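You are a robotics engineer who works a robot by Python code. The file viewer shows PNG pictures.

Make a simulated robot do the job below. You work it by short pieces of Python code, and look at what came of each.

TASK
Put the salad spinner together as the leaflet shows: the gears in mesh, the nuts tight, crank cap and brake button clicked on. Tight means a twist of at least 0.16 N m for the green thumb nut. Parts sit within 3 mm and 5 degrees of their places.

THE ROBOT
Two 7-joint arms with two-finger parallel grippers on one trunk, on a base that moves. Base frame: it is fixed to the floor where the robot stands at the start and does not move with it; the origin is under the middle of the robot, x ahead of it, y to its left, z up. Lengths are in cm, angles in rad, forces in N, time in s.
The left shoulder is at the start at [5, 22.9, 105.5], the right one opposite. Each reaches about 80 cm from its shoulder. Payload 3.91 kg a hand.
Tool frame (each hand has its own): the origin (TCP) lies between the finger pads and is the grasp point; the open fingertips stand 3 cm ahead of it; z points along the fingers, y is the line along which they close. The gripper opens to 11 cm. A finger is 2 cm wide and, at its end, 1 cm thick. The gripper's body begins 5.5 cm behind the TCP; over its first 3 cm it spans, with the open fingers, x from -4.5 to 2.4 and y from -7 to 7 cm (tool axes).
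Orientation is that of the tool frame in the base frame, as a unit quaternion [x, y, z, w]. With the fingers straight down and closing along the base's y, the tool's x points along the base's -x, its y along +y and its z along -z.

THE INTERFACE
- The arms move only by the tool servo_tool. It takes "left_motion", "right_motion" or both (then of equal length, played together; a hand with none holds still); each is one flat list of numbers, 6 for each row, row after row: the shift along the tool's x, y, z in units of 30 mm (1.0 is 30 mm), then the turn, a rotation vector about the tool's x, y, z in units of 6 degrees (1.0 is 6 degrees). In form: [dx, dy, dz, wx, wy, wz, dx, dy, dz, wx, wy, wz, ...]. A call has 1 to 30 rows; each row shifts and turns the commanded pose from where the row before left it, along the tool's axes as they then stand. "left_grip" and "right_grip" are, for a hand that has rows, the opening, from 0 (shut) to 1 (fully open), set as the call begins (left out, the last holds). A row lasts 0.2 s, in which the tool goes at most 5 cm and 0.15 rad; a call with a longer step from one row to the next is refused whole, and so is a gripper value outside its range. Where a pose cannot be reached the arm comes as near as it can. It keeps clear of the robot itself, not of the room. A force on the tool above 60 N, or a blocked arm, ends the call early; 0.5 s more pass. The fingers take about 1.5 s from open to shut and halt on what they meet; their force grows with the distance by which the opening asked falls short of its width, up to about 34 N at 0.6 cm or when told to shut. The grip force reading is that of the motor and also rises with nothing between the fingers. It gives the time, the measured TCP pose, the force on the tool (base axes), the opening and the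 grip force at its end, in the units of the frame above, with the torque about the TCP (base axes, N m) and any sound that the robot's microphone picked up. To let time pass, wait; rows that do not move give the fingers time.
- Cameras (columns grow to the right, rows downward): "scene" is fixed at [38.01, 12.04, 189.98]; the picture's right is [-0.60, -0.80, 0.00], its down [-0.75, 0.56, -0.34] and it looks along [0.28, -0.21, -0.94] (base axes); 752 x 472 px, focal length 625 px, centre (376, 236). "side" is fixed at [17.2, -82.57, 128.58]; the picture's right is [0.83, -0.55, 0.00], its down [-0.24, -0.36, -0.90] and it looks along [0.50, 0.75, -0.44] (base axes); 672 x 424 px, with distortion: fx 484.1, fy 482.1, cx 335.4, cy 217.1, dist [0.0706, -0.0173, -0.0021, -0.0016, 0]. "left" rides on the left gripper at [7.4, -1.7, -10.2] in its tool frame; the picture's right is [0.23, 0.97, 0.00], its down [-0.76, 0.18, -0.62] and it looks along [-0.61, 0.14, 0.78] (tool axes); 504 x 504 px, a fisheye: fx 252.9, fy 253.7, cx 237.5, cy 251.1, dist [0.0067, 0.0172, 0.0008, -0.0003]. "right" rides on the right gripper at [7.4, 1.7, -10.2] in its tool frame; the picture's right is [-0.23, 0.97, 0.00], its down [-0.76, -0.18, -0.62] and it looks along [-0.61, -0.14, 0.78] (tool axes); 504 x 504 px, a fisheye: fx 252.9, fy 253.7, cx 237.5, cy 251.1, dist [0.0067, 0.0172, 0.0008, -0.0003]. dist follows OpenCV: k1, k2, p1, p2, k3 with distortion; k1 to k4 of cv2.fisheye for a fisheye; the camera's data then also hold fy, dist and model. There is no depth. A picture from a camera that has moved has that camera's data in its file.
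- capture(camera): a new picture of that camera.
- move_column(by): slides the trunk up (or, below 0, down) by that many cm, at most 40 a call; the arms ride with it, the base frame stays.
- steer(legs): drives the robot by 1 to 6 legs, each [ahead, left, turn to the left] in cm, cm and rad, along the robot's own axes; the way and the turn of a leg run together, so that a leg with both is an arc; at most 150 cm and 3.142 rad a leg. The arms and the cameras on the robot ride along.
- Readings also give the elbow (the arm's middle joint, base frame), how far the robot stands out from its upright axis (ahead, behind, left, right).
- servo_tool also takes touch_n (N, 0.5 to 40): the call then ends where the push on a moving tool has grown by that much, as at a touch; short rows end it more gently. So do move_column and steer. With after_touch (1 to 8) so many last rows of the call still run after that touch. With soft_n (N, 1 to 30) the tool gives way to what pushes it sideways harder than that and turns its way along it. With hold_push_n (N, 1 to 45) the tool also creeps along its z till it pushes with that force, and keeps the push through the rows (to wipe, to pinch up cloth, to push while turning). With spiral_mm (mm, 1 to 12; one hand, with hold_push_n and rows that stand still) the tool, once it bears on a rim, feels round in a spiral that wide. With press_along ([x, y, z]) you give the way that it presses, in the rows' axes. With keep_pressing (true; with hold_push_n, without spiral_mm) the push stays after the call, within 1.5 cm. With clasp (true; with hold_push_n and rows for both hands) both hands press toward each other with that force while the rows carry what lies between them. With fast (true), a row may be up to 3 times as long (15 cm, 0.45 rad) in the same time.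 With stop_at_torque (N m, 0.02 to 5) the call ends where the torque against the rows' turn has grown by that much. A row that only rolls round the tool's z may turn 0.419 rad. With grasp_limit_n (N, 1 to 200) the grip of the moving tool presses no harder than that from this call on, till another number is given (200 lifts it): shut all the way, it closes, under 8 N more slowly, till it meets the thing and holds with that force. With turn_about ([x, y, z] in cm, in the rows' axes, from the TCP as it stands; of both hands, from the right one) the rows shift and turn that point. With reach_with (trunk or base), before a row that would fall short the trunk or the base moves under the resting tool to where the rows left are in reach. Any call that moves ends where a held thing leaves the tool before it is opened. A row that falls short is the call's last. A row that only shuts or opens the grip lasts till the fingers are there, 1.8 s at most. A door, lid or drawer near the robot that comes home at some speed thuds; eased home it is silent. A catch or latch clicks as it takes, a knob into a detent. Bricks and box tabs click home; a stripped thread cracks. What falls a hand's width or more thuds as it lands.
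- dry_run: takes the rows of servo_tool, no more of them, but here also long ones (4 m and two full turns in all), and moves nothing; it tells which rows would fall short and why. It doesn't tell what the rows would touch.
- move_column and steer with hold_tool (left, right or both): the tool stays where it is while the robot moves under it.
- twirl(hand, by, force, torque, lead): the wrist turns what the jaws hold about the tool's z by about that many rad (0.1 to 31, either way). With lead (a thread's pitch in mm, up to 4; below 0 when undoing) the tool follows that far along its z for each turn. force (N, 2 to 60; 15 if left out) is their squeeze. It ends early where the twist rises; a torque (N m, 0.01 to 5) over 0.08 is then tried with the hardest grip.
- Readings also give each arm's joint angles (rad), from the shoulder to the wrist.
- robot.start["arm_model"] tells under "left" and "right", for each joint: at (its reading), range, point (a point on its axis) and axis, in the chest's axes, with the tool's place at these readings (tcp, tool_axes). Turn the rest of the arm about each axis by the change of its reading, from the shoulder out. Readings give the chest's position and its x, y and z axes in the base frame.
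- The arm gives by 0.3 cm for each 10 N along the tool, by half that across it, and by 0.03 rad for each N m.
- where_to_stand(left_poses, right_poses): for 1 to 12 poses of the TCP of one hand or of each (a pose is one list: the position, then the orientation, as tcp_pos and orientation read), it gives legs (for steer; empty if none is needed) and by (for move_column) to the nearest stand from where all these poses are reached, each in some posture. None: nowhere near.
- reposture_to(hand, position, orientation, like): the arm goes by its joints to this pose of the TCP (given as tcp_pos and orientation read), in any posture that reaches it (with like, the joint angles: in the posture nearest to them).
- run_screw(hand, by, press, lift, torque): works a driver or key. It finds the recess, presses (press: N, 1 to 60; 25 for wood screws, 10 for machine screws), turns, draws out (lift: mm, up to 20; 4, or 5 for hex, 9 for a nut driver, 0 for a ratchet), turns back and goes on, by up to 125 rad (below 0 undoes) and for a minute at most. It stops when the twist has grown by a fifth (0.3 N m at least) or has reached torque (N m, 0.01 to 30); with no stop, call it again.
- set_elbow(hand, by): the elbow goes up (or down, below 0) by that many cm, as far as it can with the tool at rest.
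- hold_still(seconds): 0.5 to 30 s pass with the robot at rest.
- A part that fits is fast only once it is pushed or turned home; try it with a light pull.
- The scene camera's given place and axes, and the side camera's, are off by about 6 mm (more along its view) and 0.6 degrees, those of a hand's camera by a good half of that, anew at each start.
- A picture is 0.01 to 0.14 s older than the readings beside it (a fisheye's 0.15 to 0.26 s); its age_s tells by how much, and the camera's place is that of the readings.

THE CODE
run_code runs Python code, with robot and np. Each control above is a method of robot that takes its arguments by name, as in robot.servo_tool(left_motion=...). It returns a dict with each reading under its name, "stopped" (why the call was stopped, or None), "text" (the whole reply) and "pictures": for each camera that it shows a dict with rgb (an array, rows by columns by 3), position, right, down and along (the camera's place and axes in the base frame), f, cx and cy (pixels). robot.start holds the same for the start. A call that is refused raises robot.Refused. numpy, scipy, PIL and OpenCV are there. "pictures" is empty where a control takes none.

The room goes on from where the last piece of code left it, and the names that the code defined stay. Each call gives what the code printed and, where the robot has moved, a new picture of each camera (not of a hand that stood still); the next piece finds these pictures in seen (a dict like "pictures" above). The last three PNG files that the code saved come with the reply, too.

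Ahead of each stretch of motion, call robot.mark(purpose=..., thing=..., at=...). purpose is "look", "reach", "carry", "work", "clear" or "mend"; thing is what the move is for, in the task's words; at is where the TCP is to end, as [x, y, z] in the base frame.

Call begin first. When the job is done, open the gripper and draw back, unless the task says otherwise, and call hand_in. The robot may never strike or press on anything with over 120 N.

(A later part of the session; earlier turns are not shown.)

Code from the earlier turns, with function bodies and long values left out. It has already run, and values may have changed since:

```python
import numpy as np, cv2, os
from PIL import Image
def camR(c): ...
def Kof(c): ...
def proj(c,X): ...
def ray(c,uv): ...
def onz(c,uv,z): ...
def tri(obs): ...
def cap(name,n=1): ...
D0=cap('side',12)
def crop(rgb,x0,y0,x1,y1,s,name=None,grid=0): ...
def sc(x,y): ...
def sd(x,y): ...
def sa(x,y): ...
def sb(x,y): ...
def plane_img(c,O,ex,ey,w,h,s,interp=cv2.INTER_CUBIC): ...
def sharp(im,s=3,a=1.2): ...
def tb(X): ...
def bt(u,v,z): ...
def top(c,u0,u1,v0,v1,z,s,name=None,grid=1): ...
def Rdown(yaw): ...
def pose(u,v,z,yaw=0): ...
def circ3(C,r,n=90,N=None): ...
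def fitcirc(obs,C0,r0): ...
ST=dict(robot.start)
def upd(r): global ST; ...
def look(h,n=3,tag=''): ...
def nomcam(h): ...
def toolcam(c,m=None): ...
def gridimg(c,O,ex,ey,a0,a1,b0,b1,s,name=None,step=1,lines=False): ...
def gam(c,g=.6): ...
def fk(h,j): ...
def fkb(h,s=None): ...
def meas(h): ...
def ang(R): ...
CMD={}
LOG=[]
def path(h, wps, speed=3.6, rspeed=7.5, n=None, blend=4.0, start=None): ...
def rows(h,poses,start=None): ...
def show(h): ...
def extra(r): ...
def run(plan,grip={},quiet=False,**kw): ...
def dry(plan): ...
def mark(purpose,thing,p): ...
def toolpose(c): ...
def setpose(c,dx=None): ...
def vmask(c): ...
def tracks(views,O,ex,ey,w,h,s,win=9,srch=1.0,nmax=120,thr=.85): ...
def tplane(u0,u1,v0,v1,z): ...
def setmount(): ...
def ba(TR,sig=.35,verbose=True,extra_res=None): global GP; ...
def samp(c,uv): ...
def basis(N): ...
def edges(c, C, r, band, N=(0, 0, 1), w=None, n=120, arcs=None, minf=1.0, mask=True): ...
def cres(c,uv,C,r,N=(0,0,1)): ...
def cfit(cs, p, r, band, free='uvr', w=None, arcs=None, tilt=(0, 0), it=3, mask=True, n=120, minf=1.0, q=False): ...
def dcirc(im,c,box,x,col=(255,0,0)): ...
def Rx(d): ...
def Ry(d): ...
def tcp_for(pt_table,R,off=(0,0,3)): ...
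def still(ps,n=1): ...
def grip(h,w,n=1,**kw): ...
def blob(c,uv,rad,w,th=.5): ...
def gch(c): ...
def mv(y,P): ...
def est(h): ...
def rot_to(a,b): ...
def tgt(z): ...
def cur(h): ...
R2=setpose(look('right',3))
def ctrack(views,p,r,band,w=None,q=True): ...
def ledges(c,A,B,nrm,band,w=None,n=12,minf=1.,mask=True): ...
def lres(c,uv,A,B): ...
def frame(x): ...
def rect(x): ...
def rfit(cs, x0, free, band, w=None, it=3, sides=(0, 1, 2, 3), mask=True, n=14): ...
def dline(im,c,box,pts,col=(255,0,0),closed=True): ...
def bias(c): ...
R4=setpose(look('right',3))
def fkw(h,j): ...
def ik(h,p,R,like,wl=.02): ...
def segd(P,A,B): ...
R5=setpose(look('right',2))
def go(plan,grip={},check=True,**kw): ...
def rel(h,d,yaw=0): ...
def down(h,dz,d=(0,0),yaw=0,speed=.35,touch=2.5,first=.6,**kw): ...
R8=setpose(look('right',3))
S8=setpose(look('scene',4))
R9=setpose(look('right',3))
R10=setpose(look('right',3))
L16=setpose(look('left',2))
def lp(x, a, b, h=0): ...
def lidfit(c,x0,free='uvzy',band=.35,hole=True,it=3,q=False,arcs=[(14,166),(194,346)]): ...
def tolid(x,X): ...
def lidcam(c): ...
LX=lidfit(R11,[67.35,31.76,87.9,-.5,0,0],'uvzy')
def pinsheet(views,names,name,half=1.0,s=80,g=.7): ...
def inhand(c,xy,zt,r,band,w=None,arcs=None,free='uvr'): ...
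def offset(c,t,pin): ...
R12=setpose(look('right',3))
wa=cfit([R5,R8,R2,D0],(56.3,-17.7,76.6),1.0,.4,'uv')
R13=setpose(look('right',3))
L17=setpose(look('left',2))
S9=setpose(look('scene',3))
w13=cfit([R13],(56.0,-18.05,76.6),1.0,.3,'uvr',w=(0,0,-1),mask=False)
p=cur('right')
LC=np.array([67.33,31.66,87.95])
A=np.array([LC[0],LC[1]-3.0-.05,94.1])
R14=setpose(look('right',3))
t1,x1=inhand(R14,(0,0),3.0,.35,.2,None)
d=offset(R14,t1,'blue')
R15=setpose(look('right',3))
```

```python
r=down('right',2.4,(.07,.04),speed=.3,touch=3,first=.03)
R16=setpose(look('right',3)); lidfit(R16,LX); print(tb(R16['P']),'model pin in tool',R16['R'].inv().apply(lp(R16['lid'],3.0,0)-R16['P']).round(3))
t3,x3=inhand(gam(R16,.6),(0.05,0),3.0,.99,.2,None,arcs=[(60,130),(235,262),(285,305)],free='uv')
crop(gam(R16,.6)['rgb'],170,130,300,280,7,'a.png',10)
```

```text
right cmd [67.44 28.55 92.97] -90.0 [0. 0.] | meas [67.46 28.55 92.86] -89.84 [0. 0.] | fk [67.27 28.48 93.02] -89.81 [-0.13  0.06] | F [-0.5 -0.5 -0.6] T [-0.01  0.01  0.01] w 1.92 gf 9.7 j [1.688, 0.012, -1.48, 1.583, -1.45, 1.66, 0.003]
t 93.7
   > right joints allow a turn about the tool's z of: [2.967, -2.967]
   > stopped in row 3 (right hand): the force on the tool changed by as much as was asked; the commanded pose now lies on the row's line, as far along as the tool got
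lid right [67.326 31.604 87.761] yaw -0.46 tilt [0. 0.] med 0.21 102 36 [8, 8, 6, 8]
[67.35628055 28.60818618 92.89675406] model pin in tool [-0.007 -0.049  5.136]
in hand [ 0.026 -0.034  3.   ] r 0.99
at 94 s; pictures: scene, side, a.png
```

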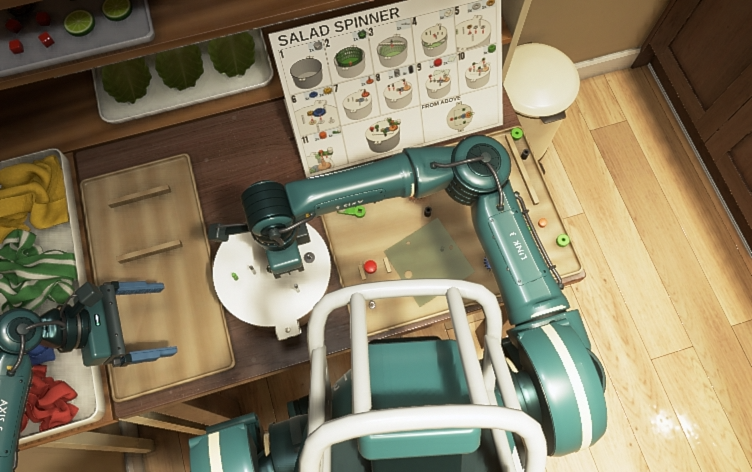

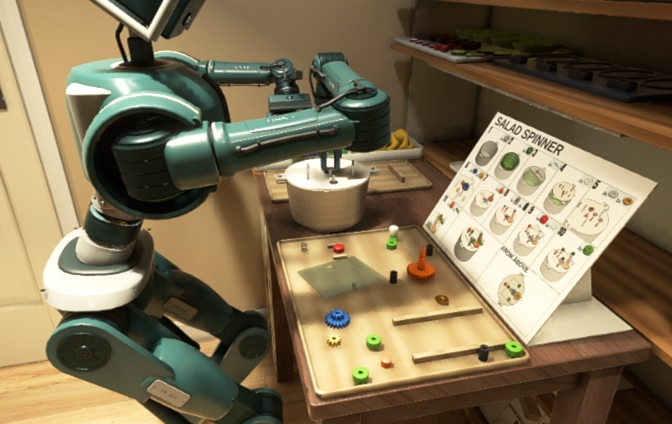

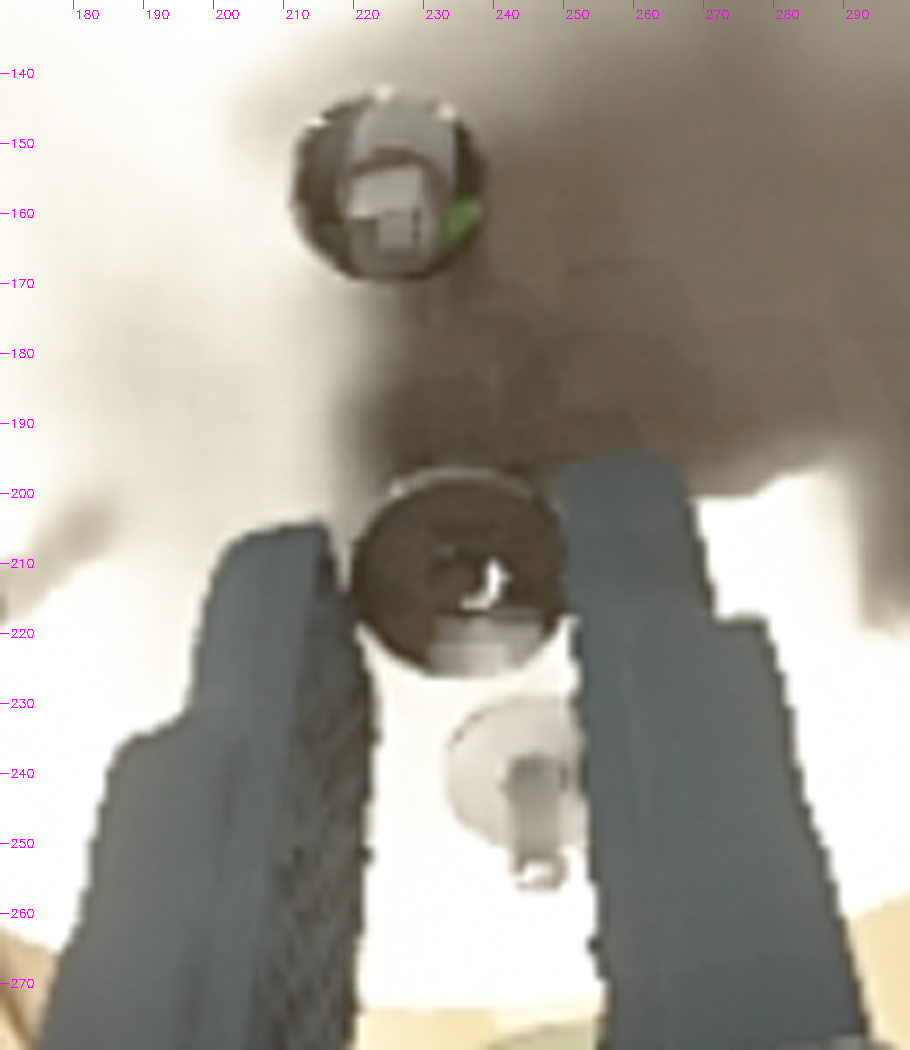

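```python
def stretch(im,lo=1,hi=80):
    f=im.astype(np.float32); a,b=np.percentile(f,lo),np.percentile(f,hi); return (255*np.clip((f-a)/(b-a),0,1)**.7).astype(np.uint8)
def toolview(c,z,half=1.2,s=200,cx=0,cy=0):
    # as the picture: up is tool +x, right is tool +y
    im=plane_img(toolcam(c),[cx+half,cy-half,z],[0,1,0],[-1,0,0],2*half,2*half,s).copy(); return im
def ticks(im,half,s,cx=0,cy=0,step=.2):
    for t in np.arange(-np.floor(half/step)*step,half,step):
        k=int(round((t+half)*s-.5)); cv2.line(im,(k,0),(k,10),(255,0,255),1); cv2.putText(im,'%.1f'%(cy+t),(k-10,22),0,.35,(255,0,255),1); cv2.line(im,(0,k),(10,k),(255,0,255),1); cv2.putText(im,'%.1f'%(cx-t),(12,k+4),0,.35,(255,0,255),1)
    k=int(half*s); cv2.drawMarker(im,(k,k),(255,0,0),0,14,1); return im
R16b=setpose(look('right',12))
Image.fromarray(np.hstack([ticks(stretch(toolview(c,3.0,1.2,220),1,62),1.2,220) for c in(R14,R15,R16b)])).save('a.png')
L18=setpose(look('left',8)); uv=proj(L18,bt(67.3,28.6,89.7))[0].astype(int); crop(gam(L18)['rgb'],uv[0]-30,max(0,uv[1]-25),uv[0]+30,uv[1]+35,12,'b.png',10)
```

```text
at 94 s; pictures: a.png, b.png
```

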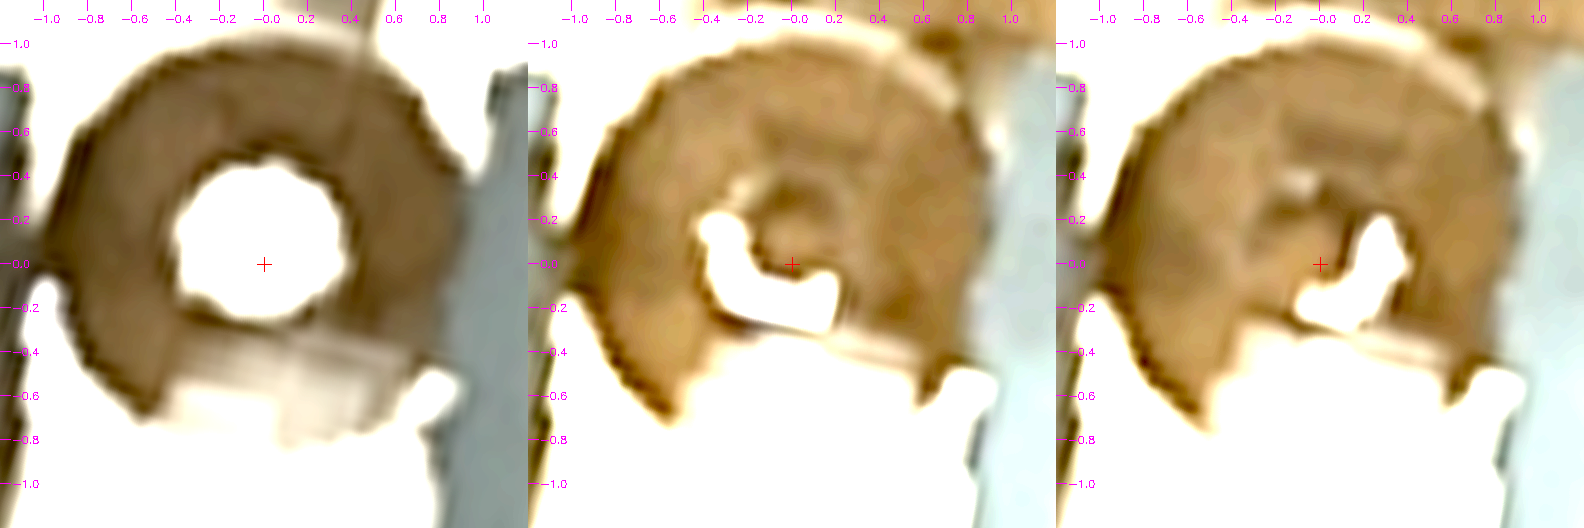

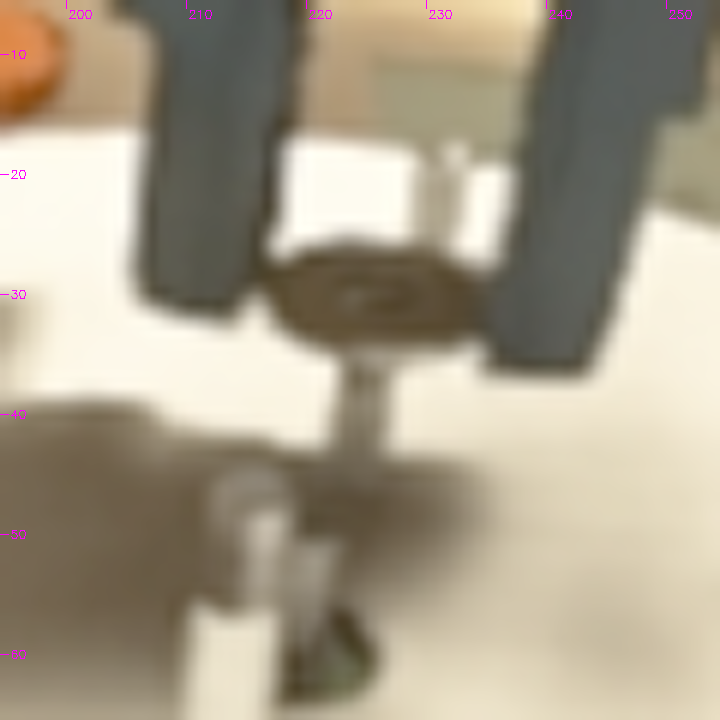

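```python
r=down('right',2.2,(-.04,-.02),speed=.3,touch=5,first=.02)
R17=setpose(look('right',3)); lidfit(R17,LX); print(tb(R17['P']),'model pin in tool',R17['R'].inv().apply(lp(R17['lid'],3.0,0)-R17['P']).round(3))
Image.fromarray(ticks(stretch(toolview(R17,3.0,2,200),1,75),2,200)).save('a.png')
```

```text
right cmd [67.4  28.53 91.11] -90.0 [0. 0.] | meas [67.32 28.56 91.05] -89.84 [0. 0.] | fk [67.21 28.4  91.11] -89.83 [-0.11  0.02] | F [-0.8 -0.1  0.4] T [ 0.03  0.   -0.01] w 1.92 gf 9.0 j [1.658, 0.017, -1.508, 1.599, -1.48, 1.632, 0.009]
t 96.4
   > right joints allow a turn about the tool's z of: [2.967, -2.967]
   > stopped in row 10 (right hand): the force on the tool changed by as much as was asked; the commanded pose now lies on the row's line, as far along as the tool got
lid right [67.267 31.606 87.795] yaw -0.59 tilt [0. 0.] med 0.19 89 31 [8, 8, 8, 8]
[67.27334386 28.54653397 91.04356295] model pin in tool [ 0.059 -0.033  3.248]
at 96 s; pictures: scene, right, side, a.png
```

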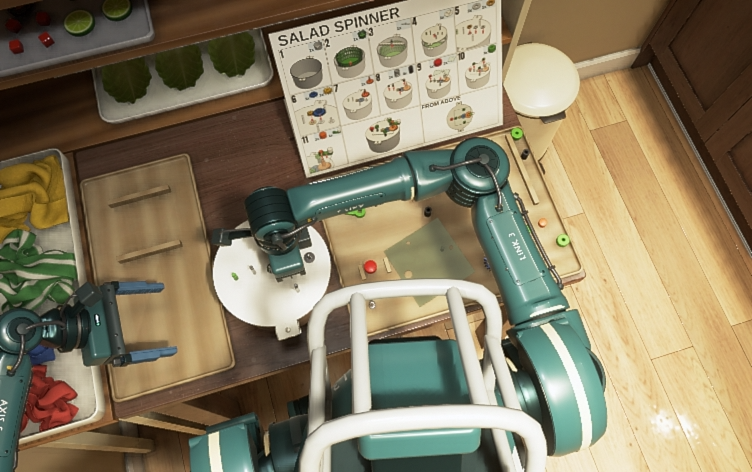

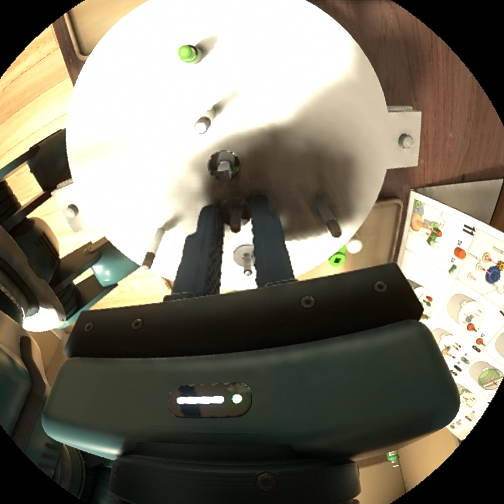

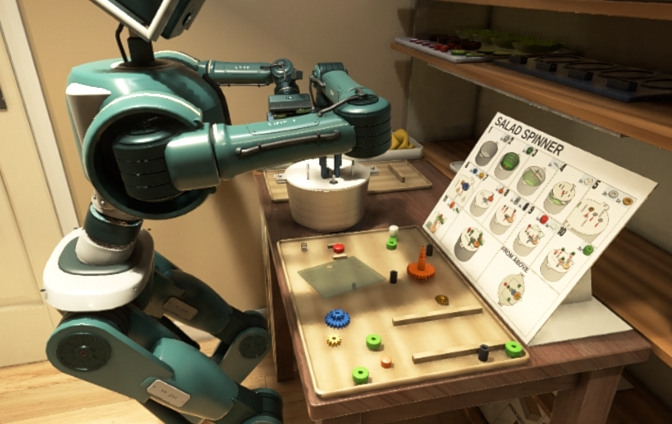

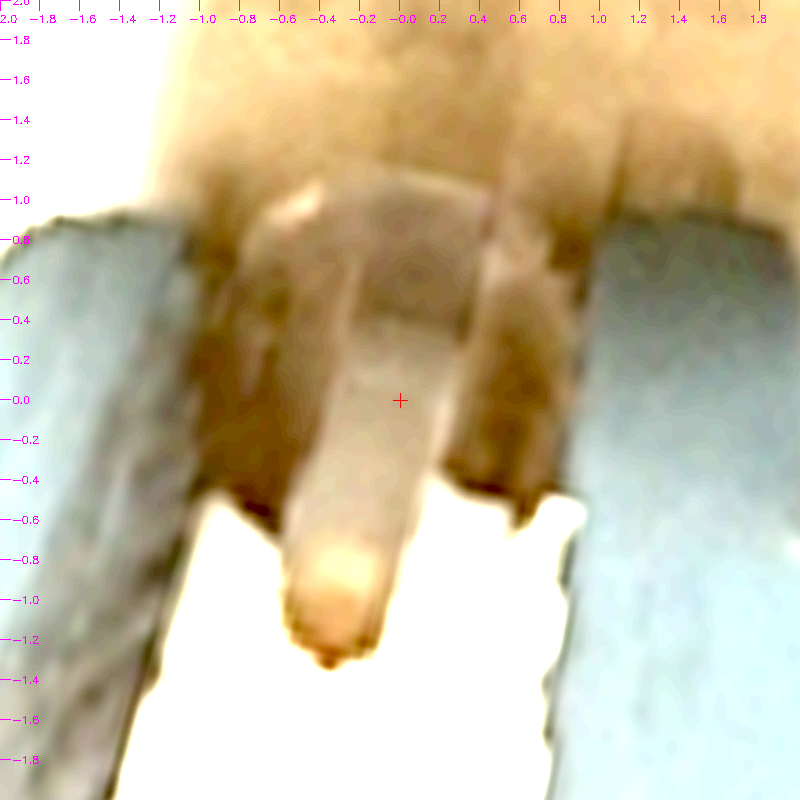

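```python
br=cfit([R10,R9,R2,R5,R4],(79.4,-7.4,76.85),1.2,.3,'uvzr',w=(0,0,1))
p=cur('right'); mark('clear','washer',p+[0,0,5])
r=grip('right',2.8,quiet=True)
mark('reach','brass ring',(br[0],br[1],79.7))
r=go({'right':still(path('right',[(p+[0,0,6.5],CMD['right'][1]),((73,10,95),None),((br[0],br[1]+1,88),None),((br[0],br[1],81.8),Rdown(-90))],speed=3.9,blend=5))},{'right':3.3})
R18=setpose(look('right',3)); S9=setpose(look('scene',3))
a=ticks(toolview(R18,5.0,2,150),2,150,step=.5); uv=proj(R13,bt(*br[:3]))[0]
b=top(R10,77.4,81.4,-9.4,-5.4,76.85,150,None,.5); uv=proj(D0,bt(*br[:3]))[0].astype(int); c=crop(D0['rgb'],uv[0]-15,uv[1]-15,uv[0]+15,uv[1]+15,20)
Image.fromarray(np.hstack([a,b,c])).save('a.png')
```

```text
circle [79.361 -7.424 76.914] r 1.229 tilt [0. 0.] n [120, 120, 120, 120, 120] med 0.41
right cmd [79.36 -7.42 81.8 ] -90.0 [0. 0.] | meas [79.37 -7.39 81.5 ] -89.84 [0. 0.] | fk [79.3  -7.36 81.51] -89.82 [-0.12  0.04] | F [-0.6 -0.   0.4] T [-0.01 -0.03  0.  ] w 3.31 gf 0.1 j [1.431, 0.888, -1.527, 1.614, -1.66, 1.511, -0.852]
t 100.7 stopped None chest [ 29.85  20.16 105.39]
   > right joints allow a turn about the tool's z of: [3.84, -2.094]
at 101 s; pictures: scene, right, side, a.png
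```

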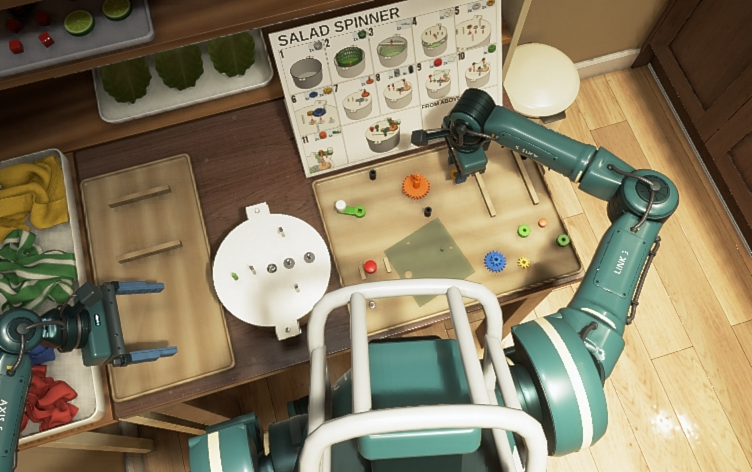

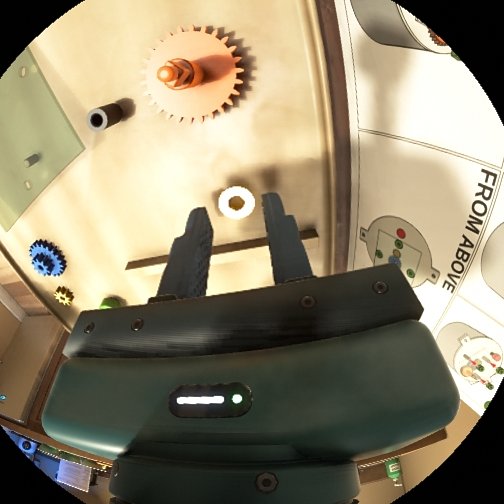

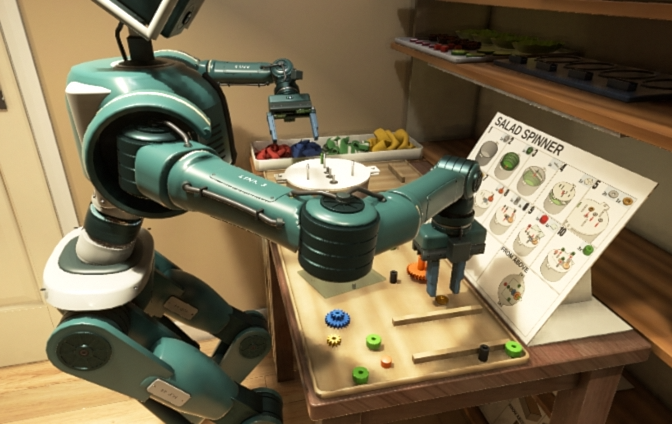

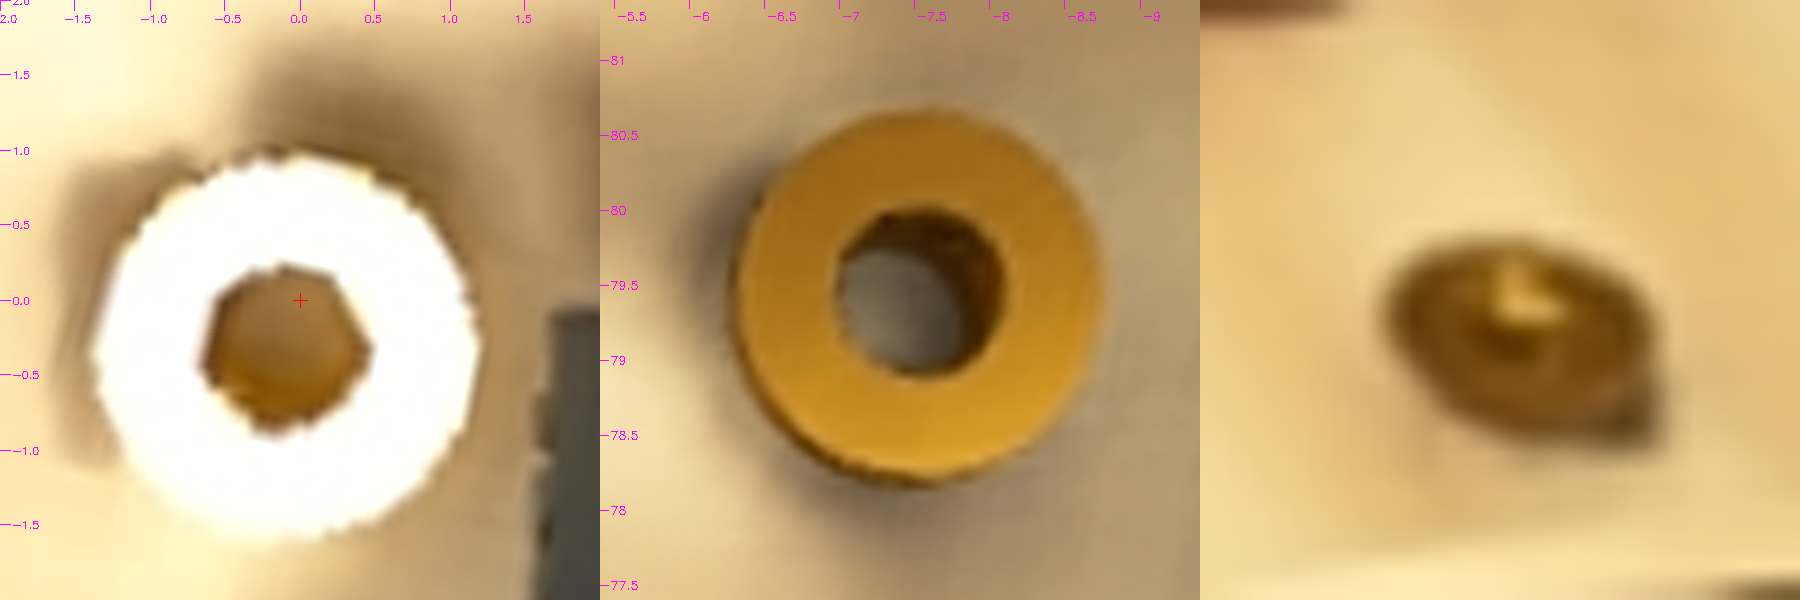

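```python
def sync(h,c=None,k=.7):
    e=c['P'] if c is not None else est(h)[0]; CMD[h]=(CMD[h][0]+k*(e-CMD[h][0]),CMD[h][1])
sync('right',R18); show('right')
b18=cfit([R18,R10,R9],(79.4,-7.4,76.95),.56,.2,'uvz',mask=False)
b18=cfit([R18],(79.3,-7.45,77.0),1.22,.3,'uvr',w=(0,0,-1),mask=False)
d=b18[:2]-tb(R18['P'])[:2]; print(d)
p,R=rel('right',(d[0],d[1],0)); mark('reach','brass bush',(p[0],p[1],79.8))
r=go({'right':path('right',[(p-[0,0,.7],None),((p[0],p[1],79.85),None)],speed=.6,blend=.5)},check=False,quiet=True)
r=grip('right',0,grasp_limit_n=12); R19=setpose(look('right',2))
assert 2.1<ST['right_grip_width']<2.6
p=cur('right'); A=np.array([LC[0],LC[1]-.08,94.0])
mark('carry','brass bush',A-[0,0,2.8])
r=go({'right':still(path('right',[(p+[0,.5,8],None),((72,10,95.5),None),(A+[0,-4,2.2],None),(A,Rdown(-90))],speed=3.9,blend=5))})
R20=setpose(look('right',3)); lidfit(R20,LX,hole=False); L19=setpose(look('left',4))
a=ticks(toolview(gam(R20,.7),2.85,2.2,150),2.2,150,step=.5); b=ticks(toolview(gam(R19,.7),2.85,2.2,150),2.2,150,step=.5)
Image.fromarray(np.hstack([a,b])).save('a.png')
uv=proj(L19,bt(67.3,31.6,90))[0].astype(int); crop(gam(L19)['rgb'],uv[0]-30,max(0,uv[1]-25),uv[0]+30,uv[1]+35,12,'b.png',10)
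```

```text
right cmd [79.34 -7.35 81.61] -90.0 [0. 0.] | meas [79.37 -7.39 81.5 ] -89.84 [0. 0.] | fk [79.3  -7.36 81.51] -89.82 [-0.12  0.04] | F [-0.6 -0.   0.4] T [-0.01 -0.03  0.  ] w 3.31 gf 0.1 j [1.431, 0.888, -1.527, 1.614, -1.66, 1.511, -0.852]
circle [79.307 -7.401 77.109] r 0.56 tilt [0. 0.] n [120, 120, 120] med 0.42
circle [79.303 -7.412 77.   ] r 1.222 tilt [0. 0.] n [120] med 0.13
[-0.03485732 -0.08793901]
right cmd [79.31 -7.44 79.85] -90.0 [0. 0.] | meas [79.38 -7.34 79.85] -89.93 [0. 0.] | fk [79.27 -7.37 79.75] -89.78 [-0.14  0.02] | F [ 0.2  0.2 -0.1] T [-0.04 -0.05 -0.03] w 2.33 gf 9.4 j [1.4, 0.883, -1.538, 1.604, -1.681, 1.477, -0.855]
t 103.0 stopped None chest [ 29.85  20.16 105.39]
   > left_mean force: [0.09, 0.14, 0.03]
   > right_mean force: [-0.07, 0.06, 0.0]
   > right joints allow a turn about the tool's z of: [3.84, -2.094]
right cmd [67.33 31.58 94.  ] -90.0 [0. 0.] | meas [67.2  31.53 94.2 ] -89.84 [0. 0.] | fk [67.25 31.56 94.13] -89.79 [-0.13  0.06] | F [ 0.3 -0.1  0.5] T [ 0.01  0.01 -0.02] w 2.33 gf 10.2 j [1.707, -0.086, -1.457, 1.471, -1.443, 1.684, -0.007]
t 106.7 stopped None chest [ 29.88  20.2  105.09]
   > right joints allow a turn about the tool's z of: [3.491, -2.967]
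lid right [67.301 31.846 87.63 ] yaw -0.48 tilt [0. 0.] med 0.16 108 0 [8, 8, 8, 8]
at 107 s; pictures: scene, right, side, a.png, b.png
```

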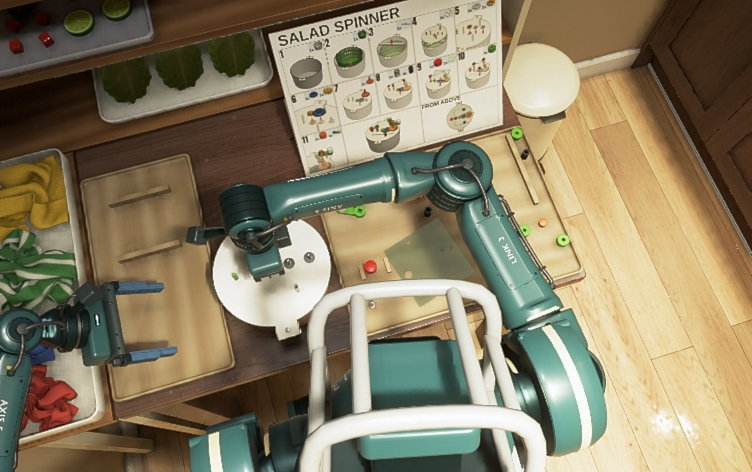

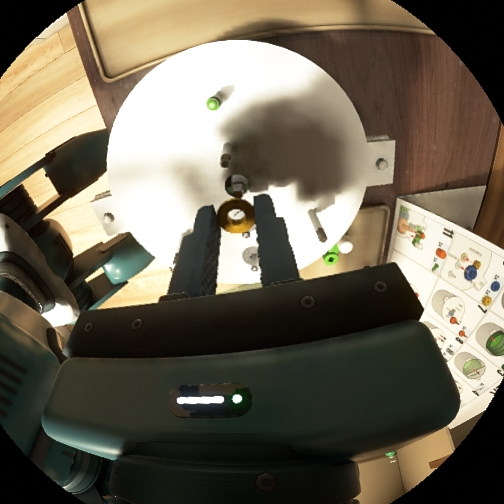

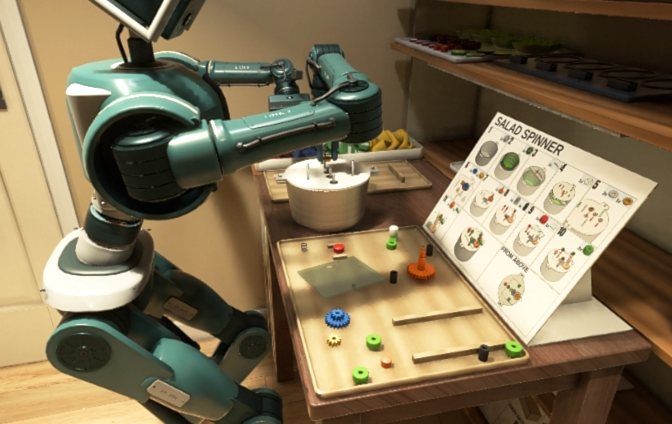

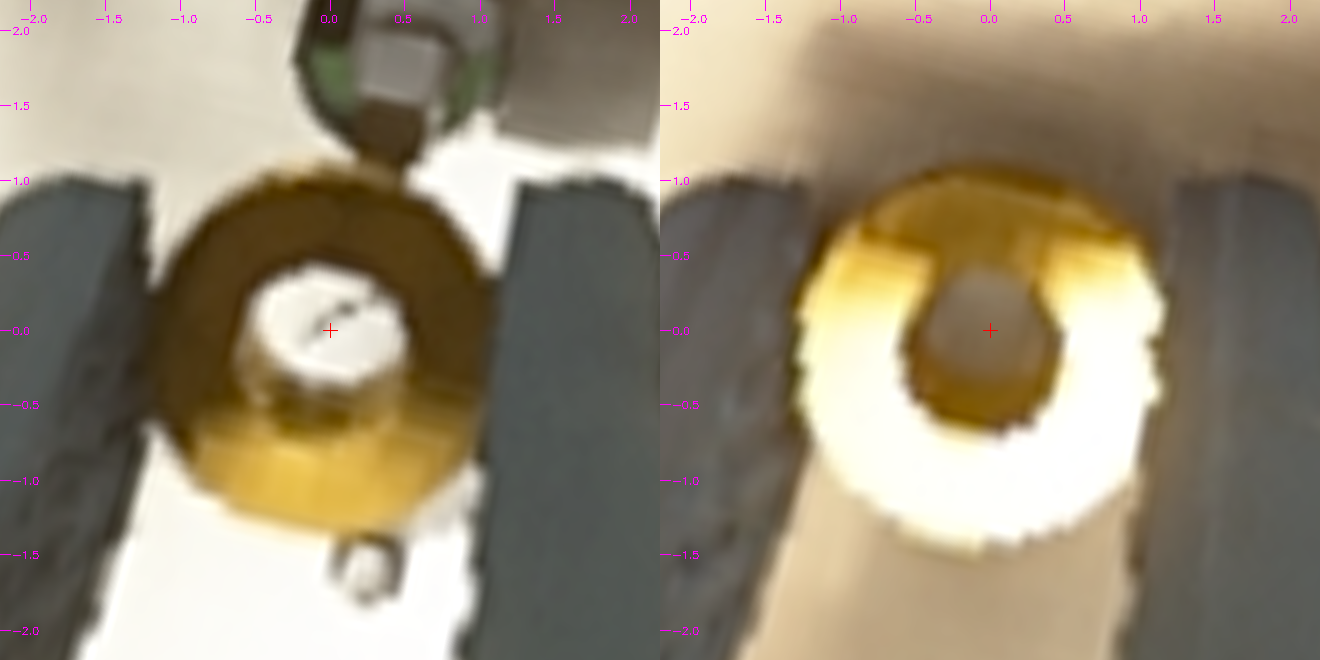

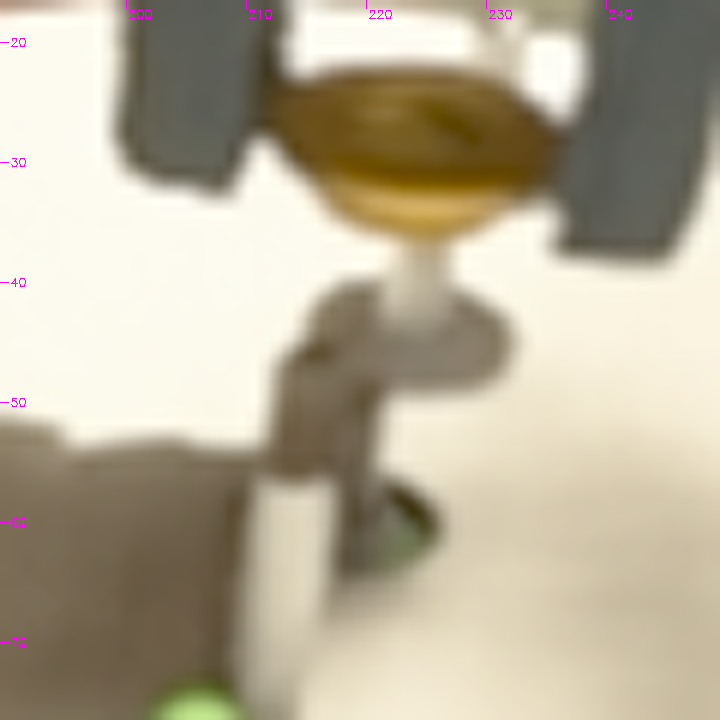

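```python
lidfit(R20,R20['lid'],hole=True)
h20=cfit([R20],R20['lid'][:3],.81,.2,'uv',w=(1,1,1),arcs=[(-20,200)],mask=False)
t=np.array([-.11,-.035,2.74]); d=offset(R20,t,'shaft')
pinsheet([R20,R17,R14],['shaft','postL','green','postN','postF'],'a.png',half=1.0,s=110)
```

```text
lid right [67.298 31.845 87.635] yaw -0.48 tilt [0. 0.] med 0.19 108 29 [8, 8, 8, 8]
circle [67.139 31.829 87.635] r 0.81 tilt [0. 0.] n [69] med 0.62
offset [ 0.135  0.38  -3.741]
at 107 s; pictures: a.png
```

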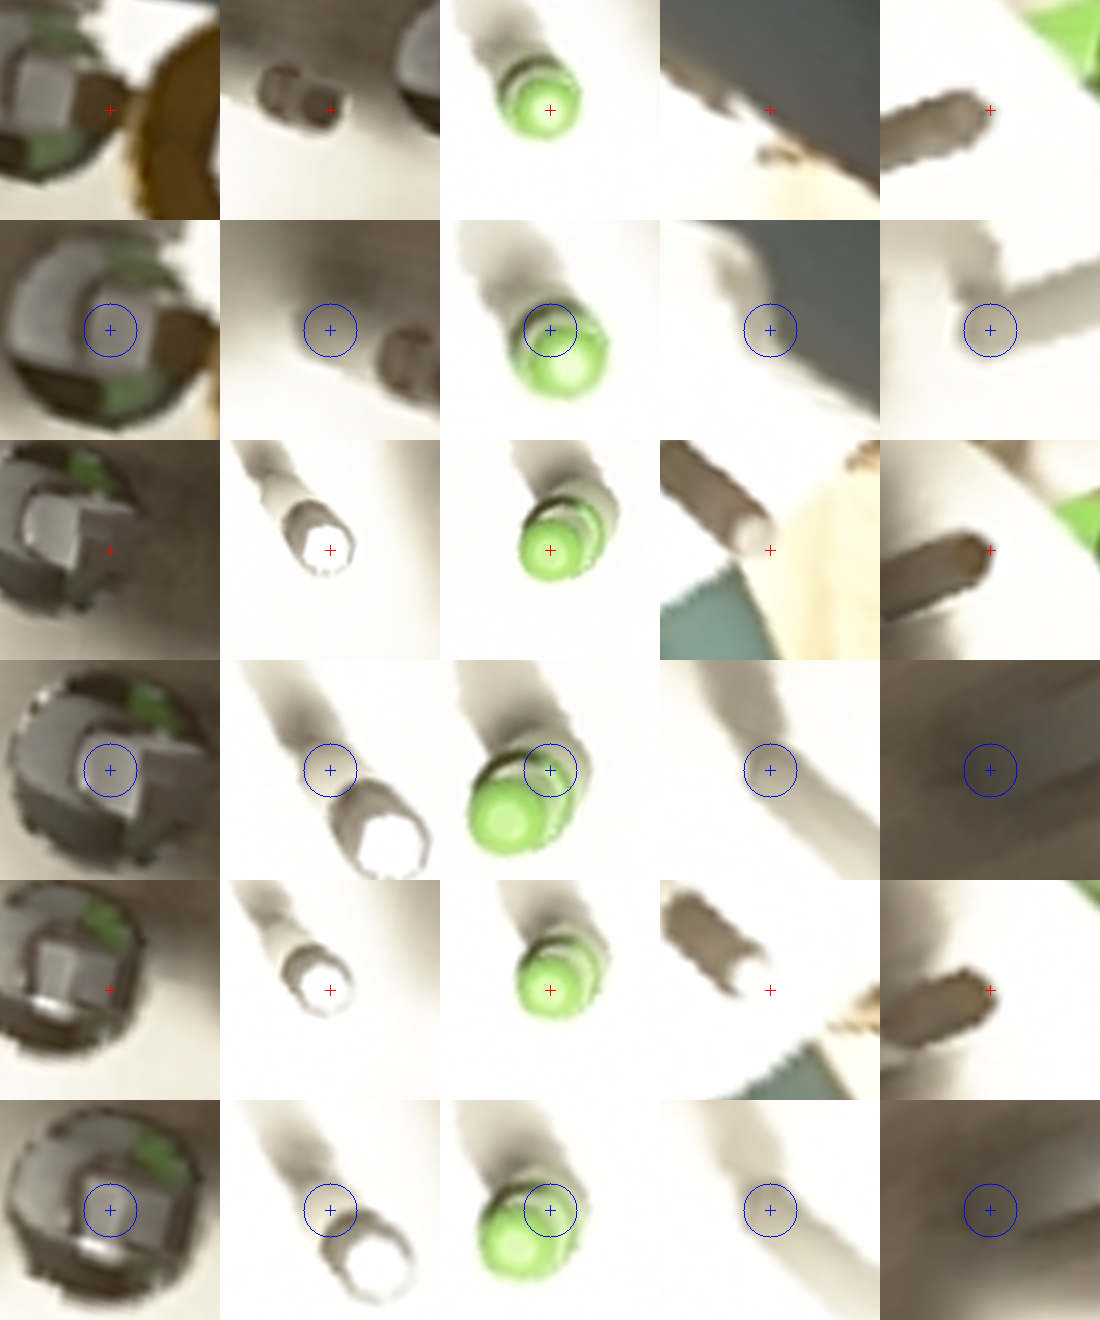

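```python
S10=setpose(look('scene',4))
for c in(S8,S9,S10): lidfit(c,[67.33,31.66,87.9,-.5,0,0],'uv',hole=False,arcs=[(100,166),(194,300)])
for c in(L16,L17,L18,L19): lidfit(c,[67.33,31.6,87.8,-.5,0,0],'uvzy',hole=False); print('   ',tb(c['P']).round(2),c['j'],tb(c['chest'][0]).round(2))
p,R,dd=toolpose(R20); print([tb(x).round(2) for x in dd[:3]],[ang(x) for x in dd[3:]])
p,R,dd=toolpose(R14); print([tb(x).round(2) for x in dd[:3]],[ang(x) for x in dd[3:]])
print([ (r_['time'],tb(r_['chest position']).round(2)[2],r_['trunk travel left (down, up)']) for _,r_ in LOG])
```

```text
lid scene [67.28  31.652 87.9  ] yaw -0.5 tilt [0. 0.] med 0.13 86 0 [8, 8, 7, 8]
lid scene [67.278 31.694 87.9  ] yaw -0.5 tilt [0. 0.] med 0.14 86 0 [8, 8, 8, 8]
lid scene [67.276 31.684 87.9  ] yaw -0.5 tilt [0. 0.] med 0.13 86 0 [8, 4, 8, 8]
lid left [67.307 31.488 87.785] yaw -0.61 tilt [0. 0.] med 0.08 152 0 [8, 8, 8, 7]
    [63.01 51.8  92.71] [ 1.803  1.681 -1.796  1.997 -0.744  1.326 -1.351] [ 29.81  20.05 105.29]
lid left [67.285 31.484 87.754] yaw -0.58 tilt [0. 0.] med 0.08 152 0 [8, 8, 8, 8]
    [63.   51.8  92.69] [ 1.803  1.681 -1.796  1.997 -0.744  1.328 -1.349] [ 29.81  20.04 105.25]
lid left [67.242 31.533 87.772] yaw -0.6 tilt [0. 0.] med 0.08 145 0 [8, 8, 8, 6]
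    [62.99 51.81 92.68] [ 1.78   1.681 -1.777  1.997 -0.742  1.326 -1.353] [ 29.81  20.05 105.29]
lid left [67.285 31.581 87.758] yaw -0.55 tilt [0. 0.] med 0.09 145 0 [8, 8, 8, 7]
    [63.02 51.85 92.66] [ 1.782  1.681 -1.775  1.997 -0.74   1.328 -1.351] [ 29.88  20.2  105.09]
[array([67.15, 31.63, 94.01]), array([67.2 , 31.53, 94.2 ]), array([67.25, 31.56, 94.13])] [(np.float64(-89.92), array([-0.18,  0.02])), (np.float64(-89.84), array([0., 0.])), (np.float64(-89.79), array([-0.13,  0.06]))]
[array([67.26, 28.78, 94.16]), array([67.37, 28.66, 94.07]), array([67.2 , 28.45, 94.19])] [(np.float64(-89.82), array([-0.06,  0.03])), (np.float64(-89.93), array([0., 0.])), (np.float64(-89.86), array([-0.14, -0.04]))]
[(6.3, np.float64(105.5), [-27.5, 22.8]), (9.1, np.float64(105.52), [-27.5, 22.8]), (10.6, np.float64(105.5), [-27.5, 22.8]), (14.3, np.float64(105.41), [-27.5, 22.8]), (16.8, np.float64(105.51), [-27.5, 22.8]), (18.7, np.float64(105.51), [-27.5, 22.8]), (20.1, np.float64(105.51), [-27.5, 22.8]), (21.3, np.float64(105.51), [-27.5, 22.8]), (24.9, np.float64(105.54), [-27.5, 22.8]), (28.6, np.float64(105.54), [-27.5, 22.8]), (29.9, np.float64(105.55), [-27.5, 22.8]), (31.5, np.float64(105.54), [-27.5, 22.8]), (34.7, np.float64(105.54), [-27.5, 22.8]), (44.9, np.float64(105.68), [-27.5, 22.8]), (47.3, np.float64(105.67), [-27.6, 22.7]), (47.8, np.float64(105.68), [-27.6, 22.7]), (51.9, np.float64(105.52), [-27.6, 22.7]), (53.3, np.float64(105.52), [-27.6, 22.7]), (54.6, np.float64(105.52), [-27.6, 22.7]), (58.9, np.float64(105.6), [-27.6, 22.7]), (60.3, np.float64(105.59), [-27.6, 22.7]), (62.4, np.float64(105.58), [-27.5, 22.8]), (63.0, np.float64(105.59), [-27.5, 22.8]), (66.5, np.float64(105.54), [-27.5, 22.8]), (67.7, np.float64(105.54), [-27.5, 22.8]), (69.9, np.float64(105.54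), [-27.5, 22.8]), (71.0, np.float64(105.54), [-27.5, 22.8]), (74.6, np.float64(105.29), [-27.5, 22.8]), (77.4, np.float64(105.29), [-27.2, 23.1]), (78.0, np.float64(105.29), [-27.2, 23.1]), (82.3, np.float64(105.25), [-27.2, 23.1]), (83.6, np.float64(105.25), [-27.2, 23.1]), (85.3, np.float64(105.25), [-27.2, 23.1]), (86.2, np.float64(105.25), [-27.2, 23.1]), (90.7, np.float64(105.29), [-27.2, 23.1]), (92.5, np.float64(105.29), [-27.2, 23.1]), (93.7, np.float64(105.29), [-27.2, 23.1]), (96.4, np.float64(105.28), [-27.2, 23.1]), (97.0, np.float64(105.29), [-27.2, 23.1]), (100.7, np.float64(105.39), [-27.2, 23.1]), (101.8, np.float64(105.39), [-27.2, 23.1]), (103.0, np.float64(105.39), [-27.2, 23.1]), (106.7, np.float64(105.09), [-27.2, 23.1])]
at 107 s; pictures: none, as the robot has not moved
```

```python
r=down('right',3.7,(.11,.40),speed=.4,touch=4,first=.9)
R21=setpose(look('right',3)); lidfit(R21,LX,hole=False); offset(R21,t,'shaft'); L20=setpose(look('left',4))
a=ticks(toolview(gam(R21,.6),2.74,2.2,150),2.2,150,step=.5); uv=proj(L20,bt(67.3,31.6,88.5))[0].astype(int); b=crop(gam(L20)['rgb'],uv[0]-30,max(0,uv[1]-30),uv[0]+30,uv[1]+30,11,None,10)
Image.fromarray(np.hstack([a,b])).save('a.png')
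```

```text
right cmd [67.44 31.98 92.32] -90.0 [0. 0.] | meas [67.31 31.81 92.39] -89.84 [0. 0.] | fk [67.37 31.88 92.2 ] -89.87 [-0.18 -0.02] | F [0.1 0.1 0. ] T [-0.02  0.   -0.04] w 2.33 gf 10.0 j [1.677, -0.094, -1.487, 1.468, -1.47, 1.655, -0.007]
t 109.0
   > right joints allow a turn about the tool's z of: [2.967, -2.967]
   > stopped in row 9 (right hand): the force on the tool changed by as much as was asked; the commanded pose now lies on the row's line, as far along as the tool got
lid right [67.299 31.563 87.765] yaw -0.52 tilt [0. 0.] med 0.12 97 0 [8, 8, 8, 8]
offset [-0.002 -0.228 -1.769]
at 109 s; pictures: scene, right, side, a.png
```

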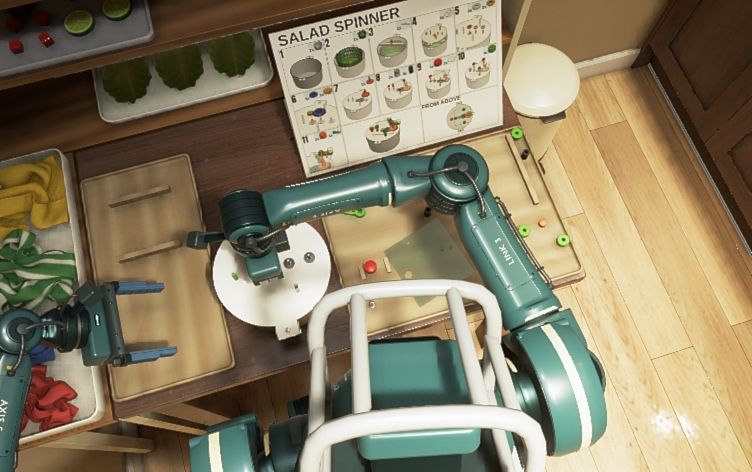

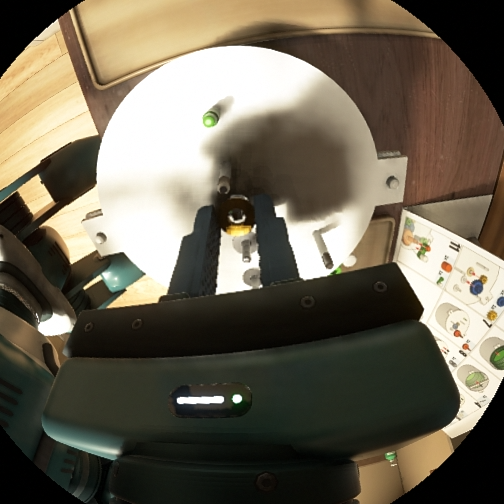

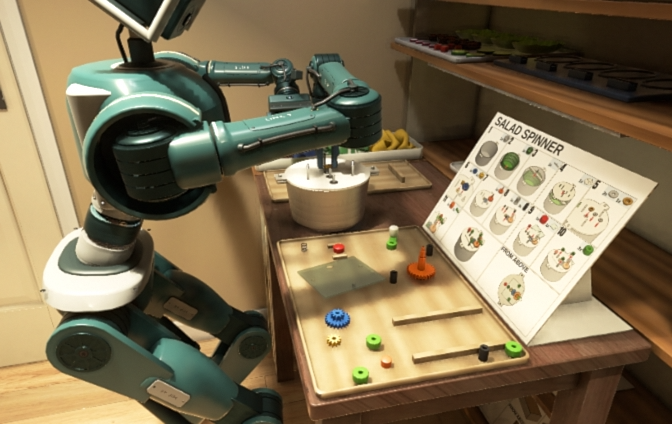

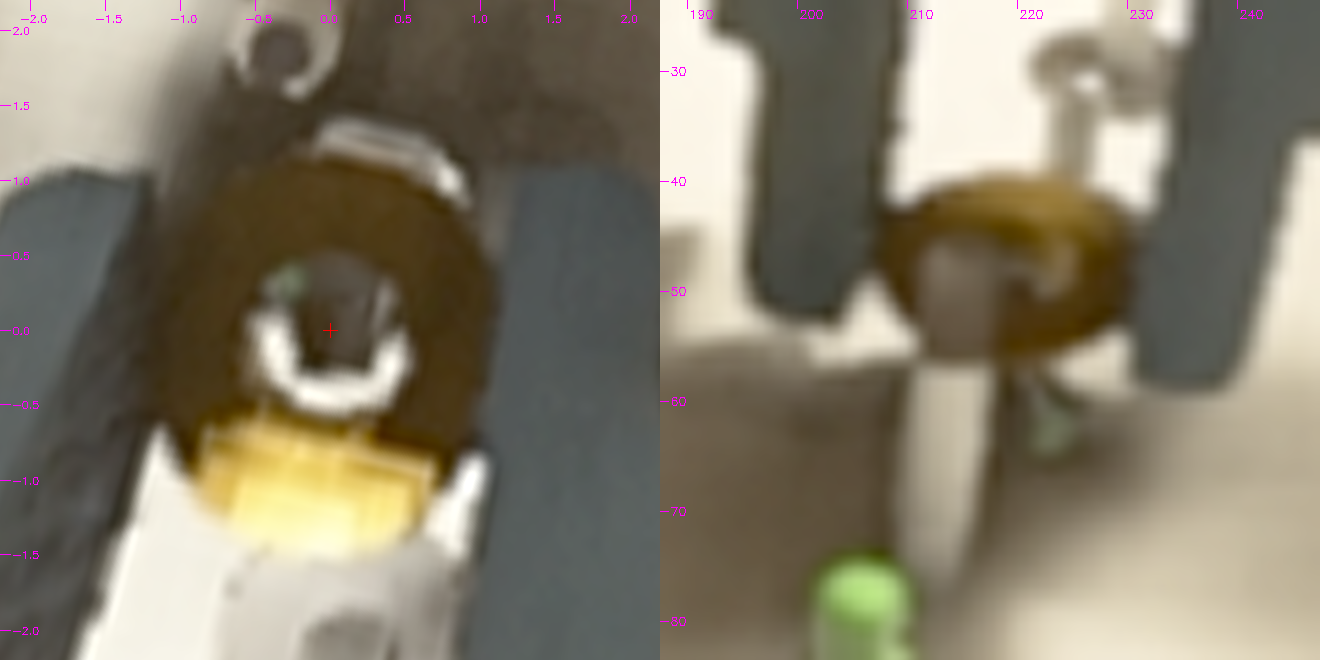

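```python
r=down('right',1.8,(0,-.21),speed=.25,touch=5,first=.03)
R22=setpose(look('right',3)); lidfit(R22,LX,hole=False); offset(R22,t,'shaft'); L20=setpose(look('left',4))
a=ticks(toolview(gam(R22,.6),2.74,2.2,150),2.2,150,step=.5); uv=proj(L20,bt(67.3,31.6,88.5))[0].astype(int); b=crop(gam(L20)['rgb'],uv[0]-30,max(0,uv[1]-30),uv[0]+30,uv[1]+30,11,None,10)
Image.fromarray(np.hstack([a,b])).save('a.png')
```

```text
right cmd [67.44 31.77 90.99] -90.0 [0. 0.] | meas [67.3  31.73 90.96] -89.84 [0. 0.] | fk [67.3  31.74 90.96] -89.77 [-0.13  0.01] | F [ 0.7 -0.4 -0.2] T [-0.01 -0.03 -0.03] w 2.33 gf 10.0 j [1.658, -0.087, -1.506, 1.484, -1.487, 1.635, -0.003]
t 111.5
   > right joints allow a turn about the tool's z of: [2.967, -2.967]
   > stopped in row 10 (right hand): the force on the tool changed by as much as was asked; the commanded pose now lies on the row's line, as far along as the tool got
lid right [67.255 31.63  87.696] yaw -0.47 tilt [0. 0.] med 0.14 95 0 [8, 8, 8, 8]
offset [-0.001 -0.033 -0.502]
at 112 s; pictures: scene, right, side, a.png
```

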